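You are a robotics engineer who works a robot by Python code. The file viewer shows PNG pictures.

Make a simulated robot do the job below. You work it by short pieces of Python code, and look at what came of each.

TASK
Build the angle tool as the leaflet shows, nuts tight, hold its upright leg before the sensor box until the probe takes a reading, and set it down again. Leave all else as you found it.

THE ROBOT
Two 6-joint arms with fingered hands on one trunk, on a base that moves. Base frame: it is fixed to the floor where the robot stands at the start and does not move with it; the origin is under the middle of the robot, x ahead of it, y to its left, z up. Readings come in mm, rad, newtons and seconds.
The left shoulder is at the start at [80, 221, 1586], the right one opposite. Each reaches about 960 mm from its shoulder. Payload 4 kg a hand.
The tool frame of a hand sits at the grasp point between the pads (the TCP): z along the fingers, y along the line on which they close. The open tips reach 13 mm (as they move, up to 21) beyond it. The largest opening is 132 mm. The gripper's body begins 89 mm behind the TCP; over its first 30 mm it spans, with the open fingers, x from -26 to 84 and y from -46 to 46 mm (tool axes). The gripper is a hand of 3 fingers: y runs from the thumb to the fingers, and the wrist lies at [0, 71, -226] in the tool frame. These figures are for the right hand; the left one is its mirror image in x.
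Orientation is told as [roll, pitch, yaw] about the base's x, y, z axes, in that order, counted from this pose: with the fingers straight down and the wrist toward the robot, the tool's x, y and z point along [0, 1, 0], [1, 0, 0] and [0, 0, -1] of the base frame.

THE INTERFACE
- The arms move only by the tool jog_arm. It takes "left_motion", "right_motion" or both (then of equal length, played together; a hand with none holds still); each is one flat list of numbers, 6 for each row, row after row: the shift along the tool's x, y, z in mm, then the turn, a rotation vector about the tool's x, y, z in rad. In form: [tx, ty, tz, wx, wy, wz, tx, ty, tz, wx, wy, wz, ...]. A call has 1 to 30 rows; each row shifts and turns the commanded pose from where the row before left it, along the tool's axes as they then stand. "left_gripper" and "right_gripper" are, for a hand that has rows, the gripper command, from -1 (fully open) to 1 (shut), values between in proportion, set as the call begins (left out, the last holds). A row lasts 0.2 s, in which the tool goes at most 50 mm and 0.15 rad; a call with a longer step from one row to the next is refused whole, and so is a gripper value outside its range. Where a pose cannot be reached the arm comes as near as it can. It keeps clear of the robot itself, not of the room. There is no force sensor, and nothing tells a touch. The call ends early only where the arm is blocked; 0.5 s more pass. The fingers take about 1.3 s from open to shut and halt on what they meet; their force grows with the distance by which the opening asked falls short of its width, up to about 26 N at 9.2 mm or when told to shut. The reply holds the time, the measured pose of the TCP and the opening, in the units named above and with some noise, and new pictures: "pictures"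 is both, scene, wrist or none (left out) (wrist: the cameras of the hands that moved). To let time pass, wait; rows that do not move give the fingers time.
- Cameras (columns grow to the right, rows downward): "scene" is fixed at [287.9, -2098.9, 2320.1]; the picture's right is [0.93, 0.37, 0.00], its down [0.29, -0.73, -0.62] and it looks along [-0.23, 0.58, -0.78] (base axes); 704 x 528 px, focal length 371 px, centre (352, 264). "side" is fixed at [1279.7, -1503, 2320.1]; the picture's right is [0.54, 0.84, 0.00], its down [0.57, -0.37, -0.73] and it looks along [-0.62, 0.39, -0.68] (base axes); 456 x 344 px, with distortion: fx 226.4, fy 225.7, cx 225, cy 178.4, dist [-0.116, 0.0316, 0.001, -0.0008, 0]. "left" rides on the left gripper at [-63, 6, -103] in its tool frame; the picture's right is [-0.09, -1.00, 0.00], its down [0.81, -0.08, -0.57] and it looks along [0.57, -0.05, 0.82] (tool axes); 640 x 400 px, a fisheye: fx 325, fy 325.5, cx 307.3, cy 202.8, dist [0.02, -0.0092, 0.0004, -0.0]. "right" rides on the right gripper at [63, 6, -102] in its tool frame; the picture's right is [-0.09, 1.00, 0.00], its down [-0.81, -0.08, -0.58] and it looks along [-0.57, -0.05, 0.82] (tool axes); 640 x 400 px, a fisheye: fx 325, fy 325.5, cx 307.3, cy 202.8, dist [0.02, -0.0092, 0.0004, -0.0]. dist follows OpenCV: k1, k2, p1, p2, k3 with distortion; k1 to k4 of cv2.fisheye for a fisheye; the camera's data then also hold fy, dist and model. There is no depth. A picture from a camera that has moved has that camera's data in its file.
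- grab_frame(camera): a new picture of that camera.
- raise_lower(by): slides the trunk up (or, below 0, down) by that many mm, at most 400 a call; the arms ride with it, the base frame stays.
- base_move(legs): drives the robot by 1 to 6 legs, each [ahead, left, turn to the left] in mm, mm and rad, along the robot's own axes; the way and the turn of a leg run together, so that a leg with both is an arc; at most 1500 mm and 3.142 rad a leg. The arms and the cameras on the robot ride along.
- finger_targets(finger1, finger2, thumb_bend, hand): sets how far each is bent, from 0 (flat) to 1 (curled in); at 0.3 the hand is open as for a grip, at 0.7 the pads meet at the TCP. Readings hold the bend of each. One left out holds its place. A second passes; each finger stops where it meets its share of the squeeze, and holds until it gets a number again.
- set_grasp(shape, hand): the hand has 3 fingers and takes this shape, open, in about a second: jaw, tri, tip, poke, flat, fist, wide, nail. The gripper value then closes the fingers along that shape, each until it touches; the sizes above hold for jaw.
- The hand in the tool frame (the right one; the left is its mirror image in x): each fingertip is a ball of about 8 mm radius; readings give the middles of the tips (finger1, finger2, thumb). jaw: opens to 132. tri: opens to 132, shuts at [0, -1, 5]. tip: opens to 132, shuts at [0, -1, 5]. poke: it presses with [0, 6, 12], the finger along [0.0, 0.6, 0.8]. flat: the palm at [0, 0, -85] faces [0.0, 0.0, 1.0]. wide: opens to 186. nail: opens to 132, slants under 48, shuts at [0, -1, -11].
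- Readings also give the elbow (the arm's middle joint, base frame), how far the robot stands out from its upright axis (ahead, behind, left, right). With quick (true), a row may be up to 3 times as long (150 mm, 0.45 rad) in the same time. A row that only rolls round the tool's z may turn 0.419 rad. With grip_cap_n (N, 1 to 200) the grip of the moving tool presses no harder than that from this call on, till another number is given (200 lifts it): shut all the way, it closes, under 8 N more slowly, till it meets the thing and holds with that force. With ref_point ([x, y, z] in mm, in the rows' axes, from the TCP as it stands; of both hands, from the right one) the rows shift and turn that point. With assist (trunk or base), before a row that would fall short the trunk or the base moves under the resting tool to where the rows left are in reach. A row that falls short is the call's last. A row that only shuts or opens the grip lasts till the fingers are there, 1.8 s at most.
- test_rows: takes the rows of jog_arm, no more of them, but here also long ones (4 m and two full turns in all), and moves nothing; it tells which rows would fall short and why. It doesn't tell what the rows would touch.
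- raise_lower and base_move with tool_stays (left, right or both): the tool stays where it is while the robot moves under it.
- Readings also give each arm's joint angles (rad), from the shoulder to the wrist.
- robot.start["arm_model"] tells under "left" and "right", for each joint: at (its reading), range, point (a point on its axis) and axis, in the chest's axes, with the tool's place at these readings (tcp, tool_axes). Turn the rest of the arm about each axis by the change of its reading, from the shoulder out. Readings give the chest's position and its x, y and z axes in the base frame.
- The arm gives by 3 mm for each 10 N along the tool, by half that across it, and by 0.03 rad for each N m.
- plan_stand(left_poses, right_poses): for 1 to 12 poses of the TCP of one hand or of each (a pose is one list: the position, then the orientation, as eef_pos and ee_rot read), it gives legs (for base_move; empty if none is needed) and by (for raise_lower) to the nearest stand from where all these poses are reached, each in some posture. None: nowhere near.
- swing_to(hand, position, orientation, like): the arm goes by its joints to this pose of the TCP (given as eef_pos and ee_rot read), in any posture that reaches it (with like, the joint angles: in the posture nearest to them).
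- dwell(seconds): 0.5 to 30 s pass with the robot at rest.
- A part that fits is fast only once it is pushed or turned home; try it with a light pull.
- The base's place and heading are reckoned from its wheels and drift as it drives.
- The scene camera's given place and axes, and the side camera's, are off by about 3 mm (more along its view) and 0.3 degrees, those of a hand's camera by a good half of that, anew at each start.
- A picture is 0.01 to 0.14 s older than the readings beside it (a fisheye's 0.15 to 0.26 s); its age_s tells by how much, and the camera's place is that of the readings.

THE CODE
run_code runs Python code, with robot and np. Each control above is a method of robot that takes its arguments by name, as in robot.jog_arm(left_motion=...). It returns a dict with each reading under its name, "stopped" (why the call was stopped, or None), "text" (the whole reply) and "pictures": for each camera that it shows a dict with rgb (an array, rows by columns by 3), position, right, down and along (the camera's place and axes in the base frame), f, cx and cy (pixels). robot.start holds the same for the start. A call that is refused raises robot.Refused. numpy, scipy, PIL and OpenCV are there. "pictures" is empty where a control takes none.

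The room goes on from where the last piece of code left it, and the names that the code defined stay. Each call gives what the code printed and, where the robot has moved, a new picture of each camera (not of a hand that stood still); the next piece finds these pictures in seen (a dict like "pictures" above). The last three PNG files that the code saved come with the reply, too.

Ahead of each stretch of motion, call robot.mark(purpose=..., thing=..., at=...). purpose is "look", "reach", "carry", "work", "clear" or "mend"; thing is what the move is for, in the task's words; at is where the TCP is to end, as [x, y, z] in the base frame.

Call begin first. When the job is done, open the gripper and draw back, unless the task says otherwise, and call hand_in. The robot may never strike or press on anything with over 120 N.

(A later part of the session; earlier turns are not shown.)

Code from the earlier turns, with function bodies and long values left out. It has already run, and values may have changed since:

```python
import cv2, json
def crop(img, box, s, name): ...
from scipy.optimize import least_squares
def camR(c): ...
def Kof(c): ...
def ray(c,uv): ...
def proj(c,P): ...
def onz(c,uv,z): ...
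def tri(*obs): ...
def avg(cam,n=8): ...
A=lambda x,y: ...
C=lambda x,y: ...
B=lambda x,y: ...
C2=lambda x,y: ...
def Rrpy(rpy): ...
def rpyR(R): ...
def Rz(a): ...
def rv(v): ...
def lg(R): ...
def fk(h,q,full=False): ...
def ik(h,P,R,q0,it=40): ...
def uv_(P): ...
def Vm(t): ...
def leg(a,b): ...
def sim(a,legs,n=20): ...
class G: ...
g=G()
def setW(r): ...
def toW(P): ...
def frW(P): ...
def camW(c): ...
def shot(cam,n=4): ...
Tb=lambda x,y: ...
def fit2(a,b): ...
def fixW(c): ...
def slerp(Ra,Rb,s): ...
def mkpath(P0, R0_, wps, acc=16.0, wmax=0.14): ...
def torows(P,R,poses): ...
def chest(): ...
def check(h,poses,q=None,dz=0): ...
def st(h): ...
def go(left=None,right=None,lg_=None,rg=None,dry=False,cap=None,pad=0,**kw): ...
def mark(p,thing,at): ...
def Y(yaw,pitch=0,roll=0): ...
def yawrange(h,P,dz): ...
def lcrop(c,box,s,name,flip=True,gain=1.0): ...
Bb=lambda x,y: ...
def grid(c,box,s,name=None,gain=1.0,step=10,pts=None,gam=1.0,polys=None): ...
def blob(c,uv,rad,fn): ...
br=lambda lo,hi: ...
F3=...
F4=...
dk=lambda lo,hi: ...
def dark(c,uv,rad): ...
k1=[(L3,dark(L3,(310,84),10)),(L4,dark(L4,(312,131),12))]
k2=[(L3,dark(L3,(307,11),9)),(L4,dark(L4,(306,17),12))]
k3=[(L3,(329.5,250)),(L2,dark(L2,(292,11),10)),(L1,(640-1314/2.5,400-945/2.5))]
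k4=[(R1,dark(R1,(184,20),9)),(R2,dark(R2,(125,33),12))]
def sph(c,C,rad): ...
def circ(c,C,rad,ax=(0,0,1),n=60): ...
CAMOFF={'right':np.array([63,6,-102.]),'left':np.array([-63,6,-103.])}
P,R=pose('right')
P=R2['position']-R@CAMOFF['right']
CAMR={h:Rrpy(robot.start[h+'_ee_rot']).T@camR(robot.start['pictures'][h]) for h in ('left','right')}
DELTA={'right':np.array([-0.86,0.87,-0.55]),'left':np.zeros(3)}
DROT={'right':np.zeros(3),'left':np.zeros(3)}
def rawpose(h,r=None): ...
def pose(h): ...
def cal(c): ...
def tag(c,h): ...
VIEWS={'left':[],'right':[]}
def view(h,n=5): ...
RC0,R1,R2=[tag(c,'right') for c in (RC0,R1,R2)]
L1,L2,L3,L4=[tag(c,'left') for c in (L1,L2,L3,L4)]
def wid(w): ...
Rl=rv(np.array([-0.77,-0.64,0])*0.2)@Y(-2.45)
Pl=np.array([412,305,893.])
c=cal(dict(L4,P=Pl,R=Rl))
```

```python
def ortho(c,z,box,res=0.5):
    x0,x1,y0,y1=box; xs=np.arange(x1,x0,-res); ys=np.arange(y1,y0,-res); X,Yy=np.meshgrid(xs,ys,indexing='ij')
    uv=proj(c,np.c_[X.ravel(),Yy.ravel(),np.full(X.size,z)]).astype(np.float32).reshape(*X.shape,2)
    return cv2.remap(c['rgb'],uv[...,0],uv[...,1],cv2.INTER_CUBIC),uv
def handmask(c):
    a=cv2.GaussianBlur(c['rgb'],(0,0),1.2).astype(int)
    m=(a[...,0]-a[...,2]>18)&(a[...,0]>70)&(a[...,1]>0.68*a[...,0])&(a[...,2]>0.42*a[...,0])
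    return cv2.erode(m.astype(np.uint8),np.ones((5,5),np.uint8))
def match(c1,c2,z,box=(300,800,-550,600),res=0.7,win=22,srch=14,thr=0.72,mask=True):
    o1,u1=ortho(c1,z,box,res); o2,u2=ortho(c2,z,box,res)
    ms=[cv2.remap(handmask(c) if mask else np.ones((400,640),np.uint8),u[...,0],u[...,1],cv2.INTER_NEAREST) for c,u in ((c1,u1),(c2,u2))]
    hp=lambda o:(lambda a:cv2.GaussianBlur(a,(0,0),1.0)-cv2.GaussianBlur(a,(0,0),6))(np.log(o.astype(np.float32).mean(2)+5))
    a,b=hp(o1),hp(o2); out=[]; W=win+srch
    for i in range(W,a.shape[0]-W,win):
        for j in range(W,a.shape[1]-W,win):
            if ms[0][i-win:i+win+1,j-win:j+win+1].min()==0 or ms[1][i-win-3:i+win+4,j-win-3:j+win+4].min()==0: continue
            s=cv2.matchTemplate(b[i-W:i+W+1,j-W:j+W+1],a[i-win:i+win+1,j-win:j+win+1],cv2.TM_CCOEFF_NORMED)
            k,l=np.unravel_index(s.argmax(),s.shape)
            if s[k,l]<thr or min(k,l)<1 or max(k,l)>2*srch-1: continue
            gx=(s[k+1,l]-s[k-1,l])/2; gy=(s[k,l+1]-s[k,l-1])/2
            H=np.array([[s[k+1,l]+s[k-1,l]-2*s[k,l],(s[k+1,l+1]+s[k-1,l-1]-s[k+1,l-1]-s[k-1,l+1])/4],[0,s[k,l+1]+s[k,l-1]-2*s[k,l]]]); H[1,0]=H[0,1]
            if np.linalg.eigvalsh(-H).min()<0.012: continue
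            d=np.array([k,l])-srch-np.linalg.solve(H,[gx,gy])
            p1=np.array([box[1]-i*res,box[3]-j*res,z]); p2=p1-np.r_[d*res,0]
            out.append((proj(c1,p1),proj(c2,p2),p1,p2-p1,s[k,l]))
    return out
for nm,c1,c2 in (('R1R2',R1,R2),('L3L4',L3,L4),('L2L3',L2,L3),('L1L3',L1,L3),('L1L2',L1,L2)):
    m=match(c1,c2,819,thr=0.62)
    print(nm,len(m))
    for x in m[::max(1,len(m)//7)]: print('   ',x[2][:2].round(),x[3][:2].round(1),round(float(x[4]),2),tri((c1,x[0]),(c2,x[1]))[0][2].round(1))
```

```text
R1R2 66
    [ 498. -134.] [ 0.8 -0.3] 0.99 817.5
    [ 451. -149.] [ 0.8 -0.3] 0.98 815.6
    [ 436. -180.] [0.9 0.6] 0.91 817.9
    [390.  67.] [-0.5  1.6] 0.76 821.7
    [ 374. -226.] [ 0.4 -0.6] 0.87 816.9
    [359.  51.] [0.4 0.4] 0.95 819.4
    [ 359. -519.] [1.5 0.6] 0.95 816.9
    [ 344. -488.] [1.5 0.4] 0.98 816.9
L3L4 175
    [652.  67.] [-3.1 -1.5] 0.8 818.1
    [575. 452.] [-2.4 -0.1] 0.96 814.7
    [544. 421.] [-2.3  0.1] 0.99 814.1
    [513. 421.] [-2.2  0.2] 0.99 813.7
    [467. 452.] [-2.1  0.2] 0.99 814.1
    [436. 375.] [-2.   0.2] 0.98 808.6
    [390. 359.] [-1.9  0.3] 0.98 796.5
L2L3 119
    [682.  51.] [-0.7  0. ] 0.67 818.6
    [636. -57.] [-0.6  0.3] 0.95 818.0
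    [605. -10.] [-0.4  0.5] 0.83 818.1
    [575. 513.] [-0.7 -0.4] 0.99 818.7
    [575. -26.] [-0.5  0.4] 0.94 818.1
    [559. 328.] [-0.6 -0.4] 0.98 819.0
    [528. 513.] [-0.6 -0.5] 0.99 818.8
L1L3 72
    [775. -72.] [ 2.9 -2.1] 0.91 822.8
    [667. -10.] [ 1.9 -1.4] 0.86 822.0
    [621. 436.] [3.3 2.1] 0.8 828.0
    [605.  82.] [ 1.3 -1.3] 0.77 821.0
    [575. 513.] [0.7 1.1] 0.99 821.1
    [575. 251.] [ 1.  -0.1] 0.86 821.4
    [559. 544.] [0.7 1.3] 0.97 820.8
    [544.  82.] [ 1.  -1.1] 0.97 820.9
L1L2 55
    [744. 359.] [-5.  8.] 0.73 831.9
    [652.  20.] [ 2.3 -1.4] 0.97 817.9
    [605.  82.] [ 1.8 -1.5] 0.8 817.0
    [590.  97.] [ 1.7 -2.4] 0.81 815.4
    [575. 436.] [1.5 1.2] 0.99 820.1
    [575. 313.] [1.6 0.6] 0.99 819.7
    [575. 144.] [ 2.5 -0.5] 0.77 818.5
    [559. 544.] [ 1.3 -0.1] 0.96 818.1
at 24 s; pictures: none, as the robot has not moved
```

```python
def setpose(c,p,R):
    c['position']=np.array(p); c['right'],c['down'],c['along']=R.T
def camray(c,uv): return np.atleast_2d(ray(c,uv))@camR(c)
for n,c in zip('RC0 R1 R2 L1 L2 L3 L4'.split(),(RC0,R1,R2,L1,L2,L3,L4)): c['name']=n
KEY=[RC0,R1,R2,L1,L2,L3,L4]; PAIRS=[]; ZB=818.0
def pairm(c1,c2,nmax=90,**kw):
    m=match(c1,c2,ZB,thr=0.8,**kw)
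    if len(m)<3: return None
    d=np.array([x[3][:2] for x in m]); ok=np.linalg.norm(d-np.median(d,0),axis=1)<4; m=[x for x,o in zip(m,ok) if o]
    if len(m)<3: return None
    if len(m)>nmax: m=[m[i] for i in np.linspace(0,len(m)-1,nmax).astype(int)]
    return (c1,c2,camray(c1,[x[0] for x in m]),camray(c2,[x[1] for x in m]))
import itertools,time
t0=time.time()
for c1,c2 in itertools.combinations(KEY,2):
    p=pairm(c1,c2)
    if p: PAIRS.append(p); print(c1['name'],c2['name'],len(p[2]),end=' | ')
print(time.time()-t0)
TRACKS=[[(RC0,(95.12,42.7)),(R1,(311.41,76.2)),(R2,(314.63,119.28))],[(RC0,(111.5,104.3)),(R1,(376.8,71.56)),(R2,(415.47,112.63))],[(RC0,dark(RC0,Tb(84,73),6)),(R1,dark(R1,(285.5,104),7)),(R2,(274.7,157.2))]]
def planeres(p1,R1_,d1,p2,R2_,d2,z):
    w=d1@R1_.T; X=p1+w*((z-p1[2])/w[:,2])[:,None]; q=(X-p2)@R2_; n2=np.linalg.norm(q,axis=1); n1=np.linalg.norm(X-p1,axis=1); q/=n2[:,None]
    return ((q-d2)*325*(np.minimum(1,n2/n1))[:,None]).ravel()
DPRI={'right':(np.array([-0.86,0.87,-0.55]),np.array([1.0,0.5,1.2])),'left':(np.zeros(3),np.array([1.7,1.7,1.7]))}
def BA(verbose=True):
    global ZB
    n=len(KEY); idx={id(c):i for i,c in enumerate(KEY)}
    p0=[c['position'].copy() for c in KEY]; Rr0=[camR(c) for c in KEY]
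    TR=[[(idx[id(c)],camray(c,uv)[0]) for c,uv in t] for t in TRACKS]
    def un(x): return [p0[i]+x[6*i:6*i+3] for i in range(n)],[cv2.Rodrigues(x[6*i+3:6*i+6]/300)[0]@Rr0[i] for i in range(n)]
    def f(x):
        p,R=un(x); e=x[6*n:]; z=ZB+e[12]; out=[]
        for c1,c2,d1,d2 in PAIRS:
            i,j=idx[id(c1)],idx[id(c2)]; r_=planeres(p[i],R[i],d1,p[j],R[j],d2,z)/0.3; out.append(r_/(1+r_**2/2)**0.35)
        for t in TR:
            A_=np.zeros((3,3));b=np.zeros(3)
            for i,d in t: w=R[i]@d; M=np.eye(3)-np.outer(w,w); A_+=M; b+=M@p[i]
            X=np.linalg.solve(A_,b)
            for i,d in t: q=(X-p[i])@R[i]; out.append((q/np.linalg.norm(q)-d)*325/0.3)
        for i,c in enumerate(KEY):
            h=c['hand']; k=0 if h=='right' else 6; Rt=R[i]@CAMR[h].T@cv2.Rodrigues(-e[k+3:k+6]/300)[0]
            out.append((p[i]-Rt@(CAMOFF[h]+e[k:k+3])-c['P'])/0.8); out.append(lg(Rt@c['R'].T)/0.0012)
        for h,k in (('right',0),('left',6)):
            out.append((e[k:k+3]-DPRI[h][0])/DPRI[h][1]); out.append(e[k+3:k+6]/300/0.003)
        return np.concatenate(out)
    x0=np.r_[np.zeros(6*n),DELTA['right'],DROT['right']*300,DELTA['left'],DROT['left']*300,0]
    s=least_squares(f,x0,max_nfev=25); p,R=un(s.x); e=s.x[6*n:]
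    for i,c in enumerate(KEY): setpose(c,p[i],R[i])
    DELTA['right'],DROT['right'],DELTA['left'],DROT['left']=e[0:3],e[3:6]/300,e[6:9],e[9:12]/300; ZB+=e[12]
    print('ZB',ZB,'rms',np.sqrt(np.mean(s.fun**2)),DELTA,DROT)
    for c in KEY:
        h=c['hand']; c['Rt']=camR(c)@CAMR[h].T@rv(-DROT[h]); c['Pt']=c['position']-c['Rt']@(CAMOFF[h]+DELTA[h])
        if verbose: print(c['name'],c['Pt'].round(1),(c['Pt']-c['P']).round(2),(lg(c['Rt']@c['R'].T)*1000).round(1))
BA()
for t in TRACKS: print(*tri(*t))
for k in F3: print(k,*tri((L3,F3[k]),(L4,F4[k])))
```

```text
RC0 R1 23 | RC0 R2 14 | R1 R2 66 | L1 L2 46 | L1 L3 58 | L1 L4 17 | L2 L3 90 | L2 L4 52 | L3 L4 90 | 28.39711308479309
ZB 820.2800682448067 rms 0.346020481555598 {'right': array([-1.824,  1.001, -0.375]), 'left': array([ 0.111, -1.304, -0.656])} {'right': array([-0.004,  0.   , -0.   ]), 'left': array([-0.   ,  0.001, -0.002])}
RC0 [ 605.5 -308.6  987.4] [ 0.47 -0.15 -0.2 ] [ 0.1 -0.3  0.1]
R1 [ 441.2 -237.6 1017.4] [ 0.25  0.01 -0.2 ] [ 0.6 -0.   0.1]
R2 [ 440.5 -237.3  908.3] [-0.72  0.13  0.32] [-0.9  0.  -0.3]
L1 [ 545.9  398.1 1032. ] [0.22 0.35 0.67] [-1.  -0.1  0.6]
L2 [ 565.1  215.  1018.2] [-0.55 -0.24 -0.58] [ 0.7 -0.5  0.5]
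L3 [396.6 325.1 997.6] [-0.68  0.17 -0.29] [ 0.1  0.9 -0.5]
L4 [396.8 324.6 888.6] [ 1.01 -0.28  0.28] [ 0.3 -0.5 -0.4]
[ 439.939 -243.095  845.53 ] [0.1, 0.1, 0.1]
[ 438.86  -298.951  845.4  ] [0.1, 0.0, 0.2]
[ 414.919 -216.271  834.772] [0.2, 0.2, 0.1]
h1 [483.087 243.998 833.199] [0.0, 0.0]
h2 [471.858 149.427 834.321] [0.1, 0.1]
sa [455.411 226.965 887.261] [0.0, 0.0]
sb [506.708 221.975 887.909] [0.1, 0.1]
sc [499.528 167.382 888.329] [0.2, 0.2]
sd [448.796 172.157 887.862] [0.0, 0.0]
rc [477.813 195.994 832.701] [0.2, 0.2]
at 24 s; pictures: none, as the robot has not moved
```

```python
BOX=(300,800,-550,600)
_X,_Y=np.meshgrid(np.arange(BOX[1],BOX[0],-0.7),np.arange(BOX[3],BOX[2],-0.7),indexing='ij')
def prep(c):
    uv=proj(c,np.c_[_X.ravel(),_Y.ravel(),np.full(_X.size,ZB)]).astype(np.float32).reshape(*_X.shape,2)
    o=cv2.remap(c['rgb'],uv[...,0],uv[...,1],cv2.INTER_CUBIC); a=np.log(o.astype(np.float32).mean(2)+5)
    m=cv2.remap(handmask(c),uv[...,0],uv[...,1],cv2.INTER_NEAREST)
    cc={k:c[k] for k in ('position','right','down','along','f','fy','cx','cy','dist','model')}
    c['o']=(cv2.GaussianBlur(a,(0,0),1.0)-cv2.GaussianBlur(a,(0,0),6),cv2.erode(m,np.ones((41,41),np.uint8)),cc,ZB)
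def pairm(c1,c2,nmax=70,win=18,srch=9,thr=0.8):
    for c in (c1,c2):
        if 'o' not in c: prep(c)
    a,m1,k1,z1=c1['o']; b,m2,k2,z2=c2['o']; W=win+srch; mm=(m1&m2)[W:-W:16,W:-W:16]; ij=np.argwhere(mm)*16+W
    if len(ij)>260: ij=ij[np.linspace(0,len(ij)-1,260).astype(int)]
    P1=[];D=[]
    for i,j in ij:
        s=cv2.matchTemplate(b[i-W:i+W+1,j-W:j+W+1],a[i-win:i+win+1,j-win:j+win+1],cv2.TM_CCOEFF_NORMED)
        k,l=np.unravel_index(s.argmax(),s.shape)
        if s[k,l]<thr or min(k,l)<1 or max(k,l)>2*srch-1: continue
        H=np.array([[s[k+1,l]+s[k-1,l]-2*s[k,l],(s[k+1,l+1]+s[k-1,l-1]-s[k+1,l-1]-s[k-1,l+1])/4],[0,s[k,l+1]+s[k,l-1]-2*s[k,l]]]); H[1,0]=H[0,1]
        if np.linalg.eigvalsh(-H).min()<0.012: continue
        D.append((np.array([k,l])-srch-np.linalg.solve(H,[(s[k+1,l]-s[k-1,l])/2,(s[k,l+1]-s[k,l-1])/2]))*0.7); P1.append([_X[i,j],_Y[i,j]])
    if len(D)<3: return None
    P1=np.array(P1);D=np.array(D); ok=np.linalg.norm(D-np.median(D,0),axis=1)<2.5; P1,D=P1[ok],D[ok]
    if len(D)<3: return None
    if len(D)>nmax: k=np.linspace(0,len(D)-1,nmax).astype(int); P1,D=P1[k],D[k]
    def dirs(k,P,z): q=(np.c_[P,np.full(len(P),z)]-k['position'])@camR(k); return q/np.linalg.norm(q,axis=1)[:,None]
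    return (c1,c2,dirs(k1,P1,z1),dirs(k2,P1-D,z2))
def toolof(c):
    h=c['hand']; c['Rt']=camR(c)@CAMR[h].T@rv(-DROT[h]); c['Pt']=c['position']-c['Rt']@(CAMOFF[h]+DELTA[h])
def locate(c,key=False,name='',nk=6):
    c['name']=name; prep(c)
    for k in KEY:
        if 'o' not in k: prep(k)
    ks=sorted(KEY,key=lambda k:-float((k['o'][1][::8,::8]&c['o'][1][::8,::8]).sum())/(150+np.linalg.norm(k['position']-c['position'])))[:nk]
    ps=[p for p in (pairm(k,c) for k in ks) if p]; p0=c['position'].copy(); R_=camR(c); KR=[(k['position'],camR(k),d1,d2) for k,_,d1,d2 in ps]
    def f(x):
        p=p0+x[:3]; R=cv2.Rodrigues(x[3:]/300)[0]@R_; out=[x[:3]/0.6,x[3:]/300/0.001]
        for kp,kR,d1,d2 in KR: r_=planeres(kp,kR,d1,p,R,d2,ZB)/0.5; out.append(r_/(1+r_**2)**0.4)
        return np.concatenate(out)
    s=least_squares(f,np.zeros(6)); setpose(c,p0+s.x[:3],rv(s.x[3:]/300)@R_); toolof(c)
    print('loc',name,sum(len(p[2]) for p in ps),'rms %.2f'%np.sqrt(np.mean(s.fun**2)),'Pt',c['Pt'].round(2),'d',(c['Pt']-c['P']).round(2),'rpy',rpyR(c['Rt']).round(4))
    if key: KEY.append(c); PAIRS.extend(ps)
    else: del c['o']
    g.loc[c['hand']]=(g.r['time'],c['Pt'],c['Rt']); return c
g.loc={}
def see(h,name='',key=False,n=5): return locate(view(h,n),key,name)
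campose=pose
def pose(h):
    if h in g.loc and g.loc[h][0]==g.r['time']: return g.loc[h][1:]
    P,R=campose(h); P2,R2_=rawpose(h); return 0.7*P+0.3*P2,R
g.loc={'right':(g.r['time'],R2['Pt'],R2['Rt']),'left':(g.r['time'],L4['Pt'],L4['Rt'])}
YR=Y(-1.6); d1=tri(*TRACKS[0])[0]; T=d1-YR@[0,3.5,0]; T[2]=859
mark('reach','dowel 1',[T[0],T[1],848.5])
go(left=[(Pl,Rl)],right=[(T,YR,20)],rg=wid(24))
print(g.r['right_fingertips'])
R3=see('right','R3',True); L5=see('left','L5',True)
grid(R3,(220,100,400,240),7,'a.png',1.3,gam=0.8,polys=[circ(R3,d1,4.7)]+[sph(R3,R3['Pt']+R3['Rt']@t,8) for t in R3['tips']])
```

```text
left t 26.3 P [411.4 306.2 890.8] rpy [ 0.196 -0.003 -2.451] w 131.7 stopped None {"left joints allow a turn about the tool's z of": [0.175, -1.571], "right joints allow a turn about the tool's z of": [1.396, -0.349]}
right t 26.3 P [ 441.6 -240.7  858.3] rpy [ 0.001  0.    -1.598] w 23.5 stopped None {"left joints allow a turn about the tool's z of": [0.175, -1.571], "right joints allow a turn about the tool's z of": [1.396, -0.349]}
[[12.9, 20.4, 6.1], [-11.7, 19.9, 5.6], [-0.5, -21.1, 4.5]]
loc R3 158 rms 0.32 Pt [ 439.89 -238.7   857.82] d [-1.51  1.91 -1.19] rpy [ 0.001  0.001 -1.597]
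loc L5 258 rms 0.37 Pt [411.93 306.44 890.67] d [ 0.17 -0.23 -0.78] rpy [ 0.195 -0.001 -2.453]
at 26 s; pictures: scene, right, left, side, a.png
```

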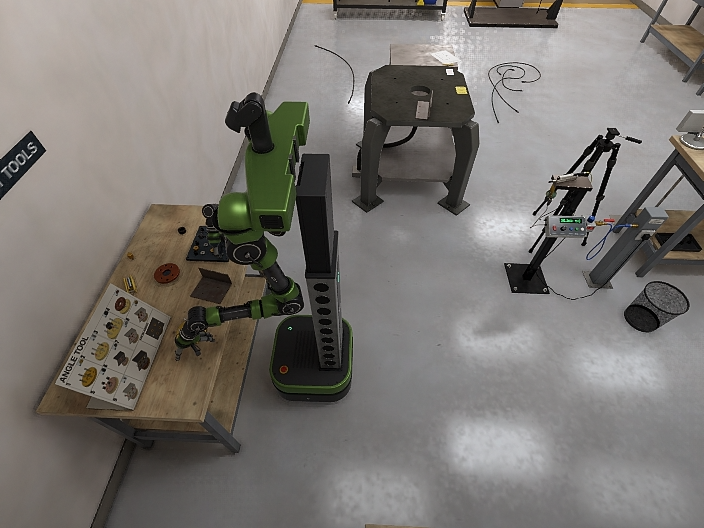

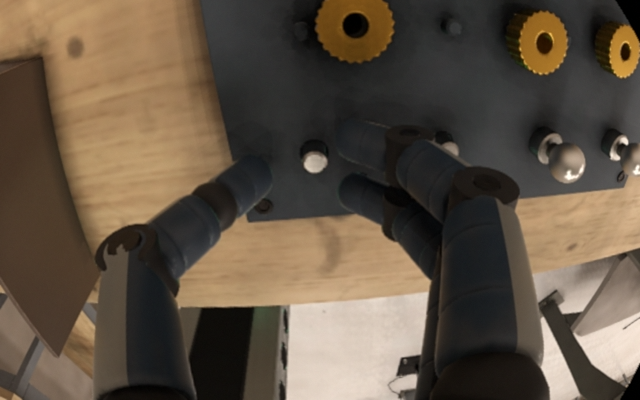

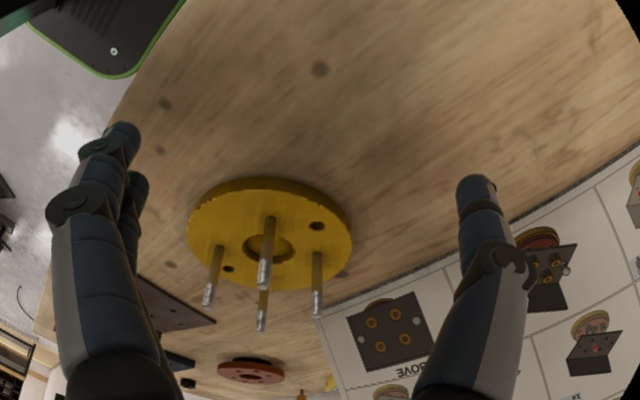

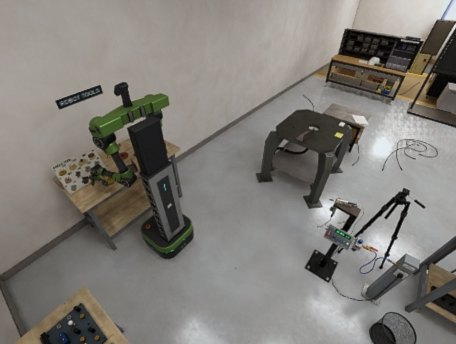

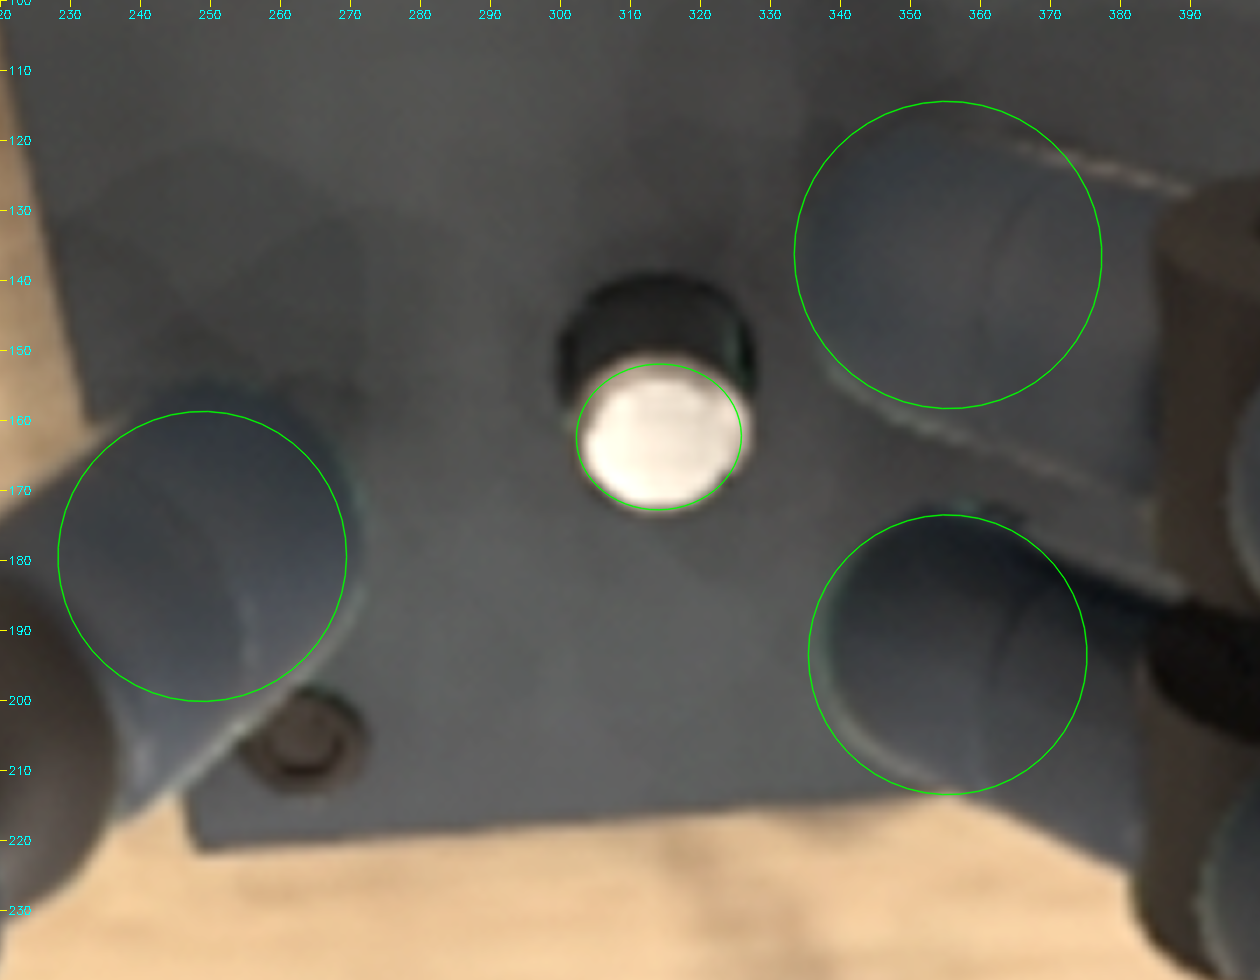

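```python
TRACKS[0].append((R3,blob(R3,(314,162),16,br(90,150))[0])); TRACKS[2].append((R3,(263,205.8)))
BA(); d1=tri(*TRACKS[0])[0]; print(d1,tri(*TRACKS[2]))
def reloc():
    for h in ('left','right'):
        c=VIEWS[h][-1]
        if c.get('t')==g.r['time'] and 'Pt' in c: g.loc[h]=(g.r['time'],c['Pt'],c['Rt'])
reloc()
def grip(h,val,cap=None,n=1):
    a={h+'_motion':[0.]*6*n,h+'_gripper':val}
    if cap is not None: a['grip_cap_n']=cap
    g.r=robot.jog_arm(**a); st(h); print(g.r[h+'_fingertips'],g.r[h+'_bend'])
T=d1-YR@[0,3.5,0]; T[2]=d1[2]+3.0
go(right=[(T,YR,8)])
grip('right',1,cap=8)
R4=see('right','R4')
grid(R4,(220,100,400,240),7,'a.png',1.3,gam=0.8,polys=[circ(R4,d1,4.7)]+[sph(R4,R4['Pt']+R4['Rt']@t,8) for t in R4['tips']])
```

```text
ZB 821.4559473832551 rms 0.3665825169911964 {'right': array([-1.585,  0.822, -0.19 ]), 'left': array([-0.653, -1.151, -1.221])} {'right': array([-0.004, -0.001,  0.002]), 'left': array([0.   , 0.   , 0.002])}
RC0 [ 605.6 -309.1  987.6] [ 0.58 -0.63 -0.01] [ 0.1 -0.7  0.4]
R1 [ 441.9 -238.  1017.3] [ 1.03 -0.45 -0.28] [ 0.5 -0.2 -0.8]
R2 [ 441.2 -237.8  908.8] [-0.   -0.39  0.8 ] [-0.7 -0.3 -1.1]
L1 [ 546.   398.1 1032.2] [0.31 0.38 0.95] [-1.3 -0.2  0.4]
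L2 [ 564.5  215.6 1018.1] [-1.13  0.32 -0.7 ] [ 0.4 -0.6  0.3]
L3 [396.5 325.  997.6] [-0.74  0.02 -0.26] [-0.   1.1 -0.3]
L4 [396.6 324.5 888.9] [ 0.84 -0.33  0.58] [-0.1 -0.6 -0.2]
R3 [ 440.5 -239.1  858.3] [-0.85  1.53 -0.66] [0.3 0.7 1.1]
L5 [411.7 306.2 891. ] [-0.04 -0.46 -0.42] [ 1.3 -0.6 -0.6]
[ 441.138 -243.302  847.028] (array([ 416.546, -216.604,  836.894]), [0.3, 0.2, 0.1, 0.3])
right t 27.1 P [ 441.7 -240.4  851. ] rpy [ 0.     0.001 -1.605] w 23.5 stopped None {"right joints allow a turn about the tool's z of": [1.396, -0.349]}
right t 27.9 P [ 442.1 -240.5  850.9] rpy [ 0.001  0.001 -1.604] w 5.6 stopped None {"right joints allow a turn about the tool's z of": [1.396, -0.349]}
[[11.8, 10.7, 4.6], [-12.2, 11.0, 4.2], [0.1, -11.6, 4.3]] [0.68, 0.68, 0.68]
loc R4 190 rms 0.25 Pt [ 440.69 -240.45  851.72] d [-1.12 -0.69  0.56] rpy [ 0.    -0.    -1.606]
at 28 s; pictures: scene, right, side, a.png
```

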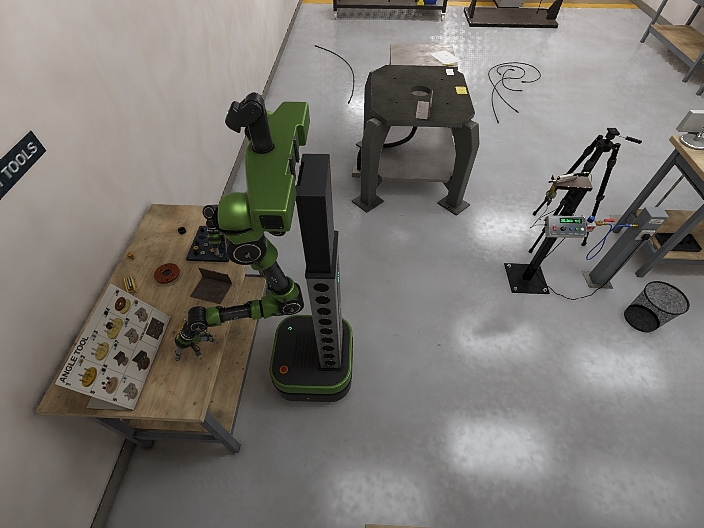

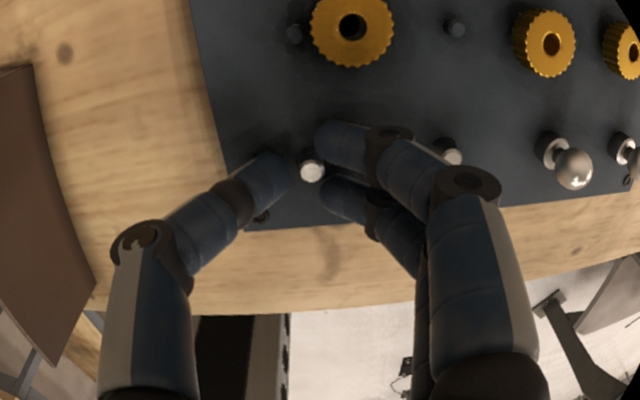

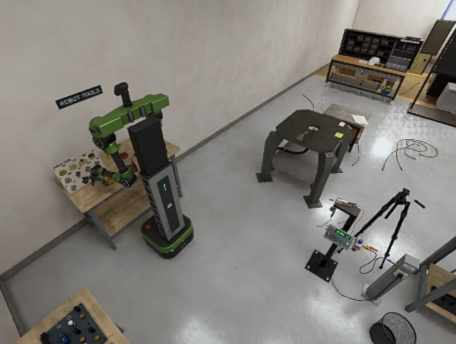

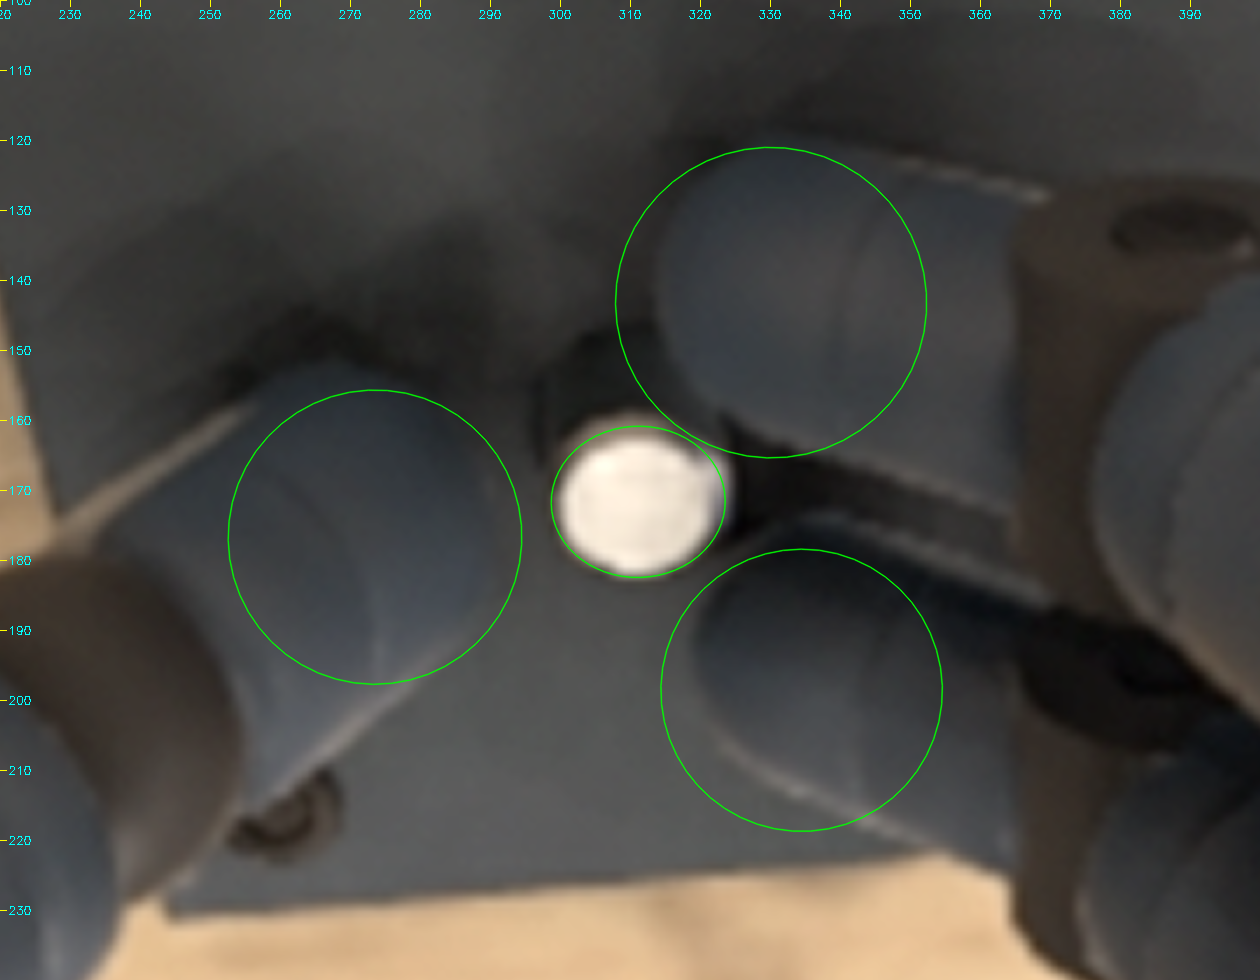

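```python
def wait(s=0.5):
    g.r=robot.dwell(seconds=s)
wait(); st('right'); print(g.r['right_fingertips'],g.r['right_bend'])
R4=see('right','R4')
grid(R4,(250,110,380,230),9,'a.png',1.6,gam=0.8,polys=[circ(R4,d1,4.7)])
```

```text
right t 28.4 P [ 442.2 -240.3  850.5] rpy [ 0.     0.002 -1.604] w 0.0 stopped None {}
[[12.1, 6.8, 5.0], [-12.3, 6.9, 5.1], [-0.3, -8.0, 4.5]] [0.71, 0.71, 0.71]
loc R4 149 rms 0.29 Pt [ 440.99 -240.32  851.95] d [-0.89 -0.73  1.25] rpy [-0.001  0.001 -1.605]
at 28 s; pictures: scene, right, side, a.png
```

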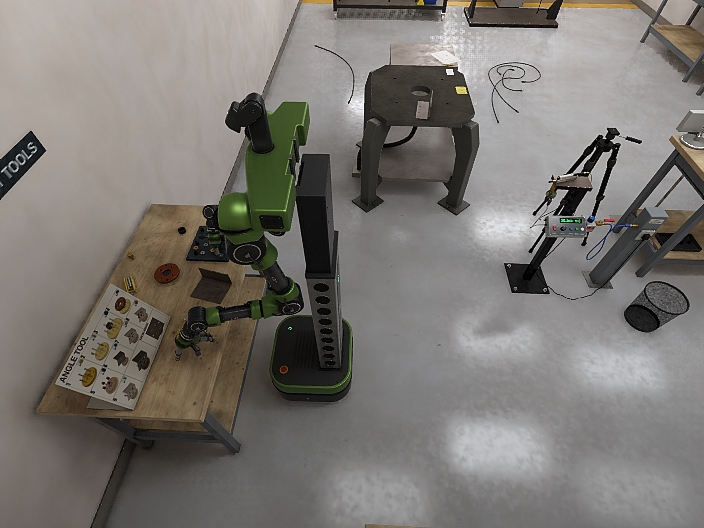

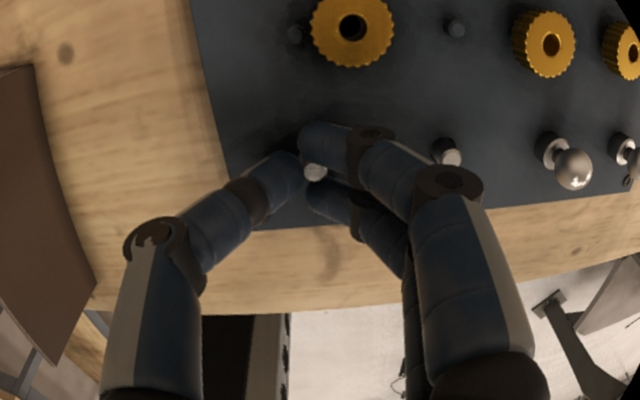

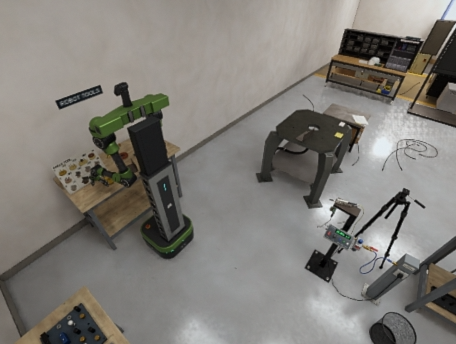

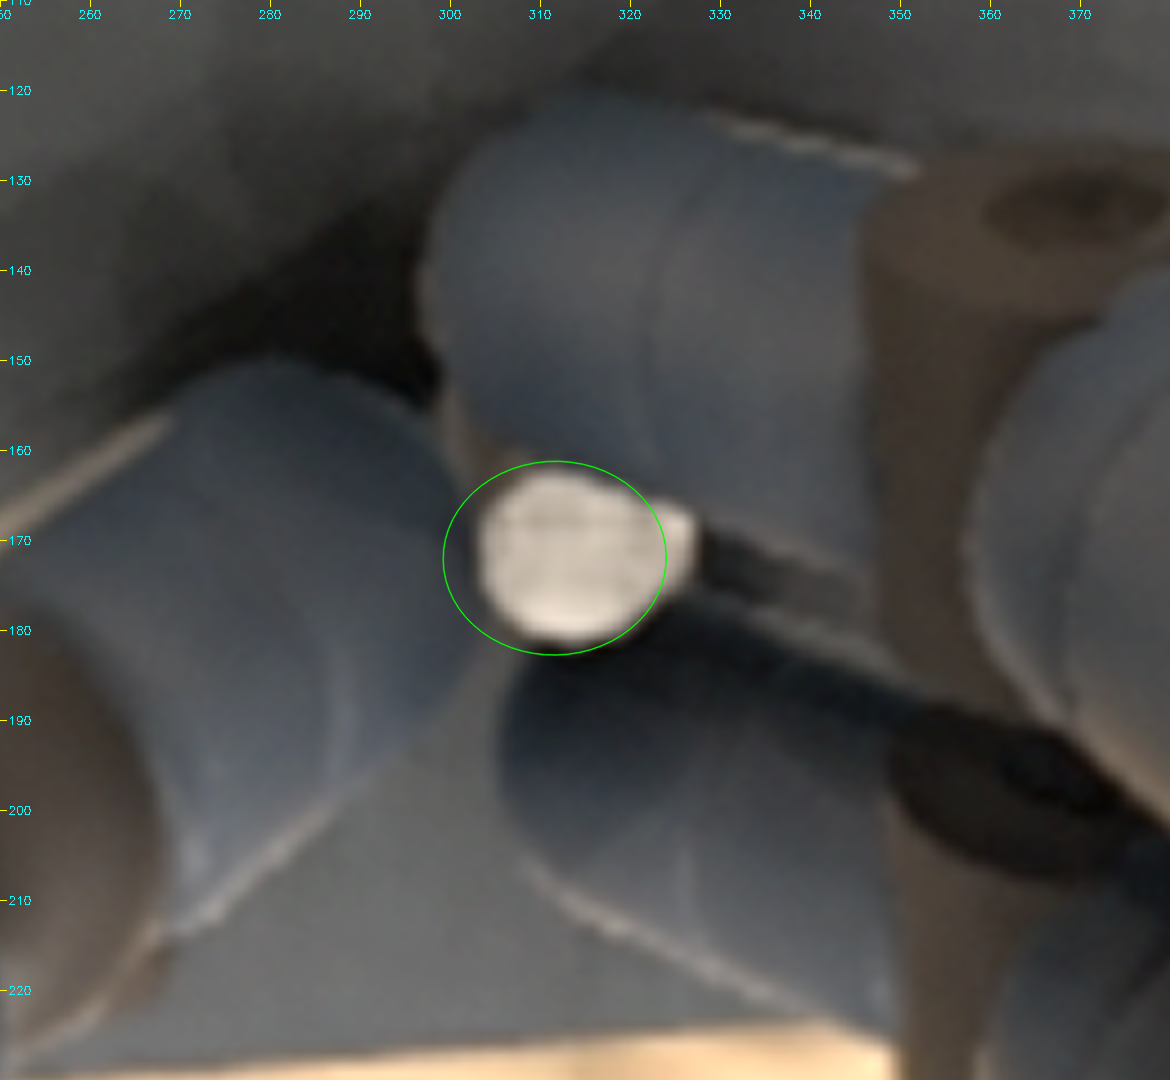

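```python
P,R=pose('right')
mark('carry','dowel 1',[472,153,862])
go(right=[(P+[0,0,7],R,5)],pad=1); print(g.r['right_fingertips'],g.r['right_bend'])
R5=see('right','R5')
grid(R5,(250,110,380,230),9,'a.png',1.6,gam=0.8,polys=[circ(R5,d1,4.7),(circ(R5,d1+R5['Pt']-R4['Pt'],4.7),(255,0,0))])
```

```text
right t 29.4 P [ 440.5 -240.5  856.6] rpy [-0.002 -0.    -1.605] w 0.0 stopped None {"right joints allow a turn about the tool's z of": [1.396, -0.349]}
[[12.7, 3.5, 2.6], [-12.6, 3.7, 4.6], [-0.7, -5.0, 1.8]] [0.72, 0.72, 0.73]
loc R5 221 rms 0.24 Pt [ 440.42 -240.25  856.57] d [ 0.29 -0.48 -0.32] rpy [-0.001  0.    -1.606]
at 29 s; pictures: scene, right, side, a.png
```

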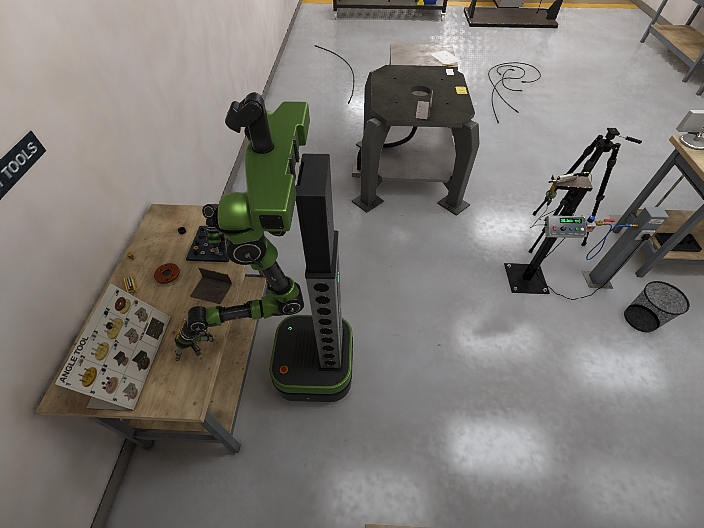

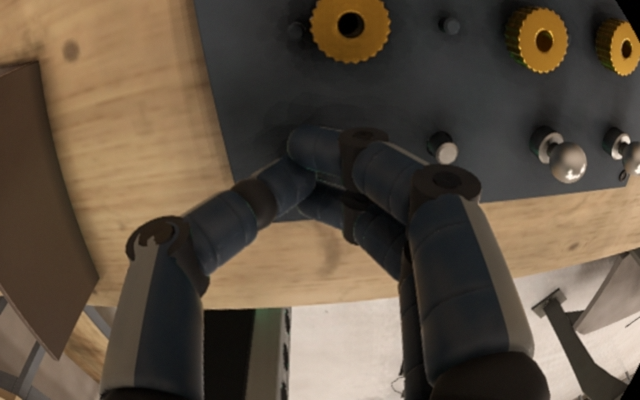

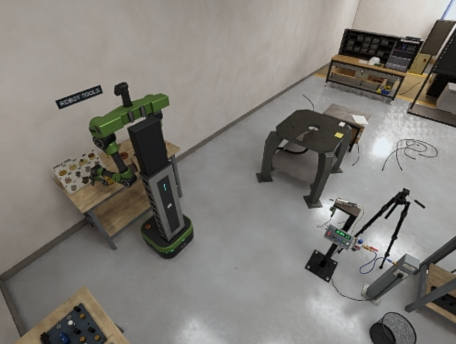

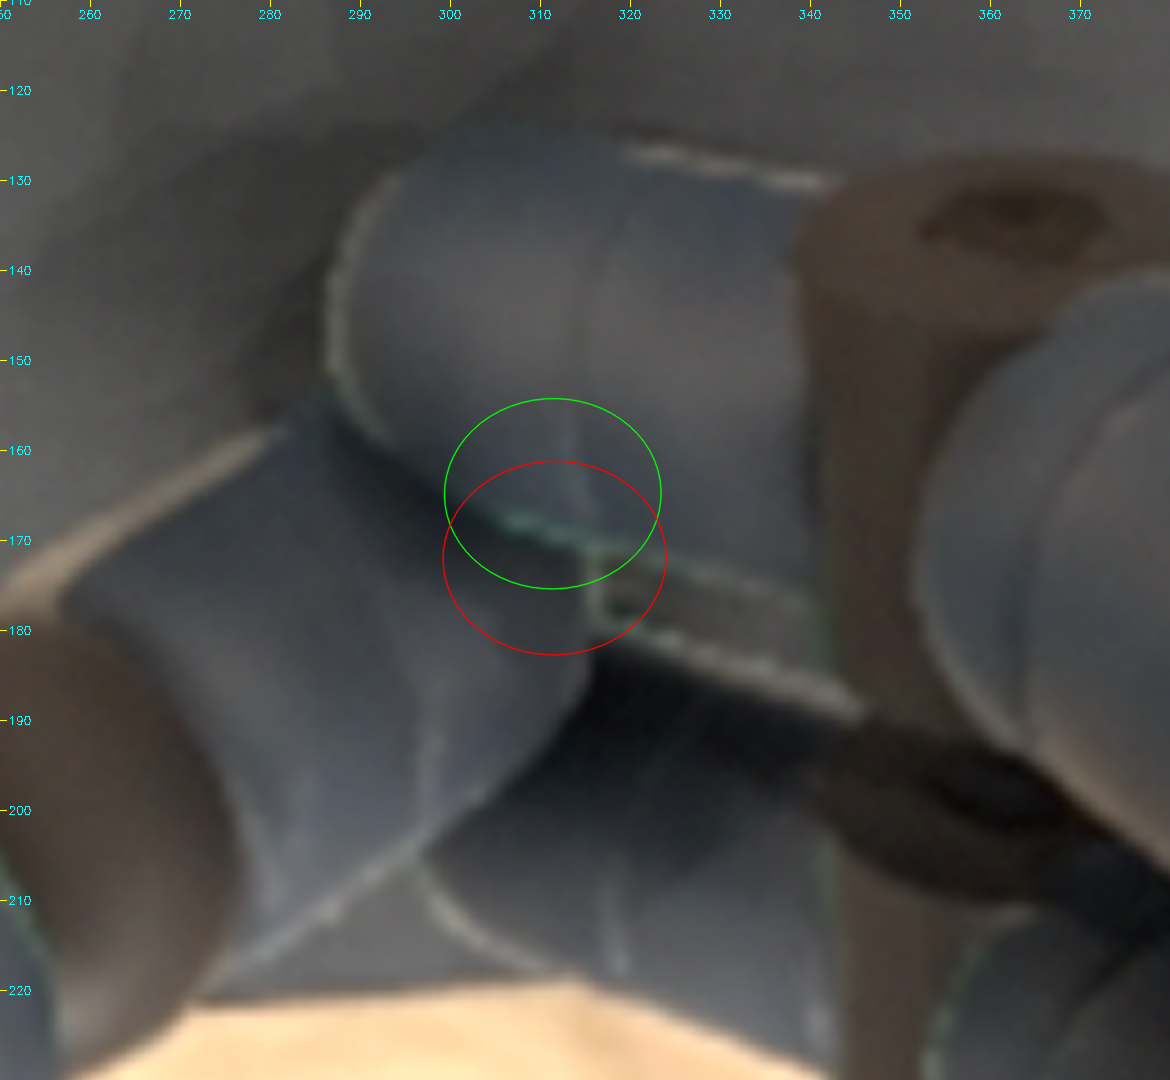

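```python
P,R=pose('right')
mark('mend','dowel 1',[P[0],P[1],880])
go(right=[(P+[0,0,23],R,15)])
g.r=robot.set_grasp(shape='nail',hand='right'); print(g.r['right_fingertips'],g.r['right_bend'],g.r['right_grip_width'])
P,R=pose('right'); T=d1-YR@[0,2,0]; T[2]=866
go(right=[(T,YR,3)],rg=wid(22),pad=3); print(g.r['right_fingertips'],g.r['right_bend'])
R6=see('right','R6')
grid(R6,(170,90,450,270),5,'a.png',1.6,gam=0.8,polys=[circ(R6,d1,4.7)]+[sph(R6,R6['Pt']+R6['Rt']@t,8) for t in R6['tips']])
```

```text
right t 30.6 P [ 441.3 -240.4  878.5] rpy [-0.001  0.001 -1.604] w 0.0 stopped None {"right joints allow a turn about the tool's z of": [1.396, -0.349]}
[[11.7, 70.6, 7.3], [-12.1, 67.1, 7.4], [0.5, -71.8, 6.3]] [0.32, 0.34, 0.3] 131.5
right t 33.8 P [ 440.9 -241.1  868. ] rpy [-0.001  0.001 -1.605] w 24.5 stopped None {"right joints allow a turn about the tool's z of": [1.396, -0.349]}
[[11.5, 19.3, -10.6], [-11.6, 19.4, -11.4], [0.4, -20.3, -12.8]] [0.69, 0.68, 0.48]
loc R6 217 rms 0.26 Pt [ 440.07 -241.43  868.03] d [-1.12 -1.16 -0.51] rpy [-0.001  0.    -1.606]
at 34 s; pictures: scene, right, side, a.png
```

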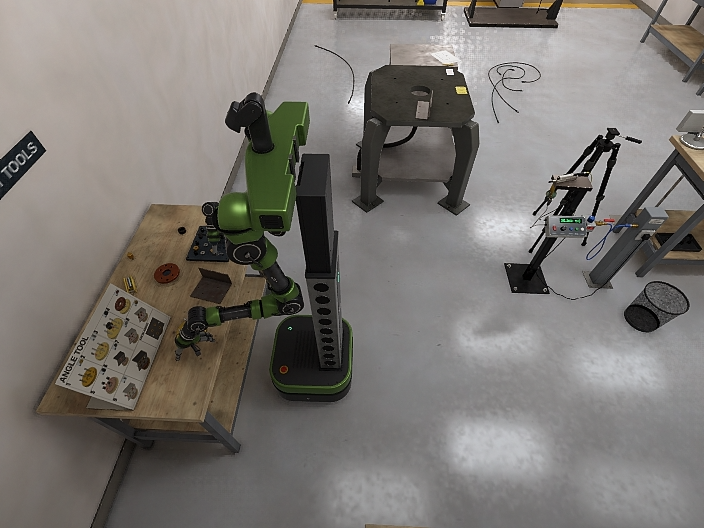

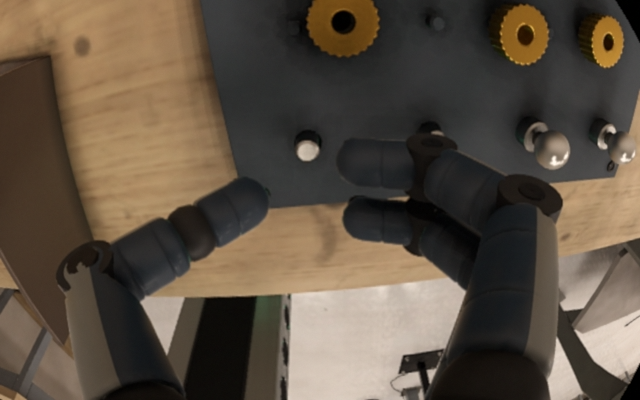

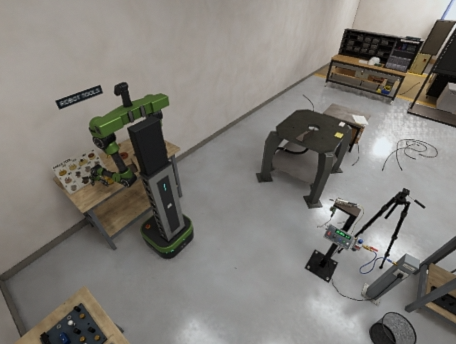

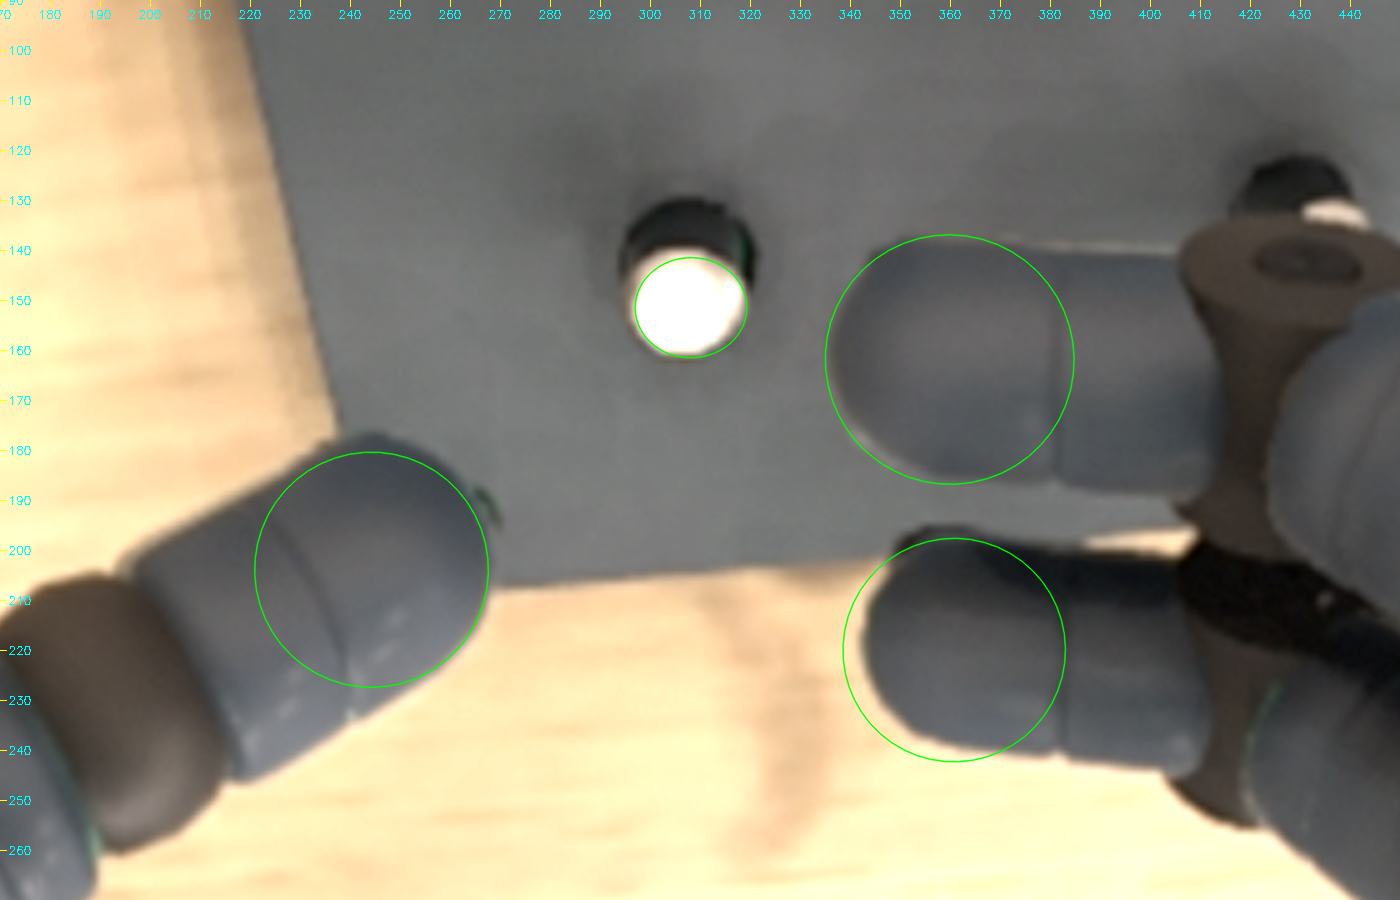

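```python
d1b=onz(R6,blob(R6,(307,151),15,br(90,150))[0],d1[2]); print(d1,d1b)
T=d1b-YR@[0,4.5,0]; T[2]=833.5
mark('mend','dowel 1',T)
go(right=[(T+[0,0,8],YR,15,3),(T,YR,4)],pad=1)
R7=see('right','R7'); print(g.r['right_fingertips'], R7['Rt'].T@(d1b-R7['Pt']))
grid(R7,(220,110,420,270),6,'a.png',1.6,gam=0.8,polys=[circ(R7,d1b,4.7)]+[sph(R7,R7['Pt']+R7['Rt']@t,8) for t in R7['tips']])
```

```text
[ 441.138 -243.302  847.028] [ 441.5   -242.909  847.028]
right t 35.0 P [ 441.8 -238.9  835.4] rpy [-0.     0.002 -1.597] w 22.0 stopped None {"right joints allow a turn about the tool's z of": [1.396, -0.524]}
loc R7 148 rms 0.28 Pt [ 442.18 -238.35  836.96] d [0.66 0.13 1.35] rpy [-0.     0.002 -1.597]
[[11.5, 19.3, -10.6], [-12.0, 18.6, -11.5], [-0.1, -19.9, -11.4]] [ -0.568   4.564 -10.07 ]
at 35 s; pictures: scene, right, side, a.png
```

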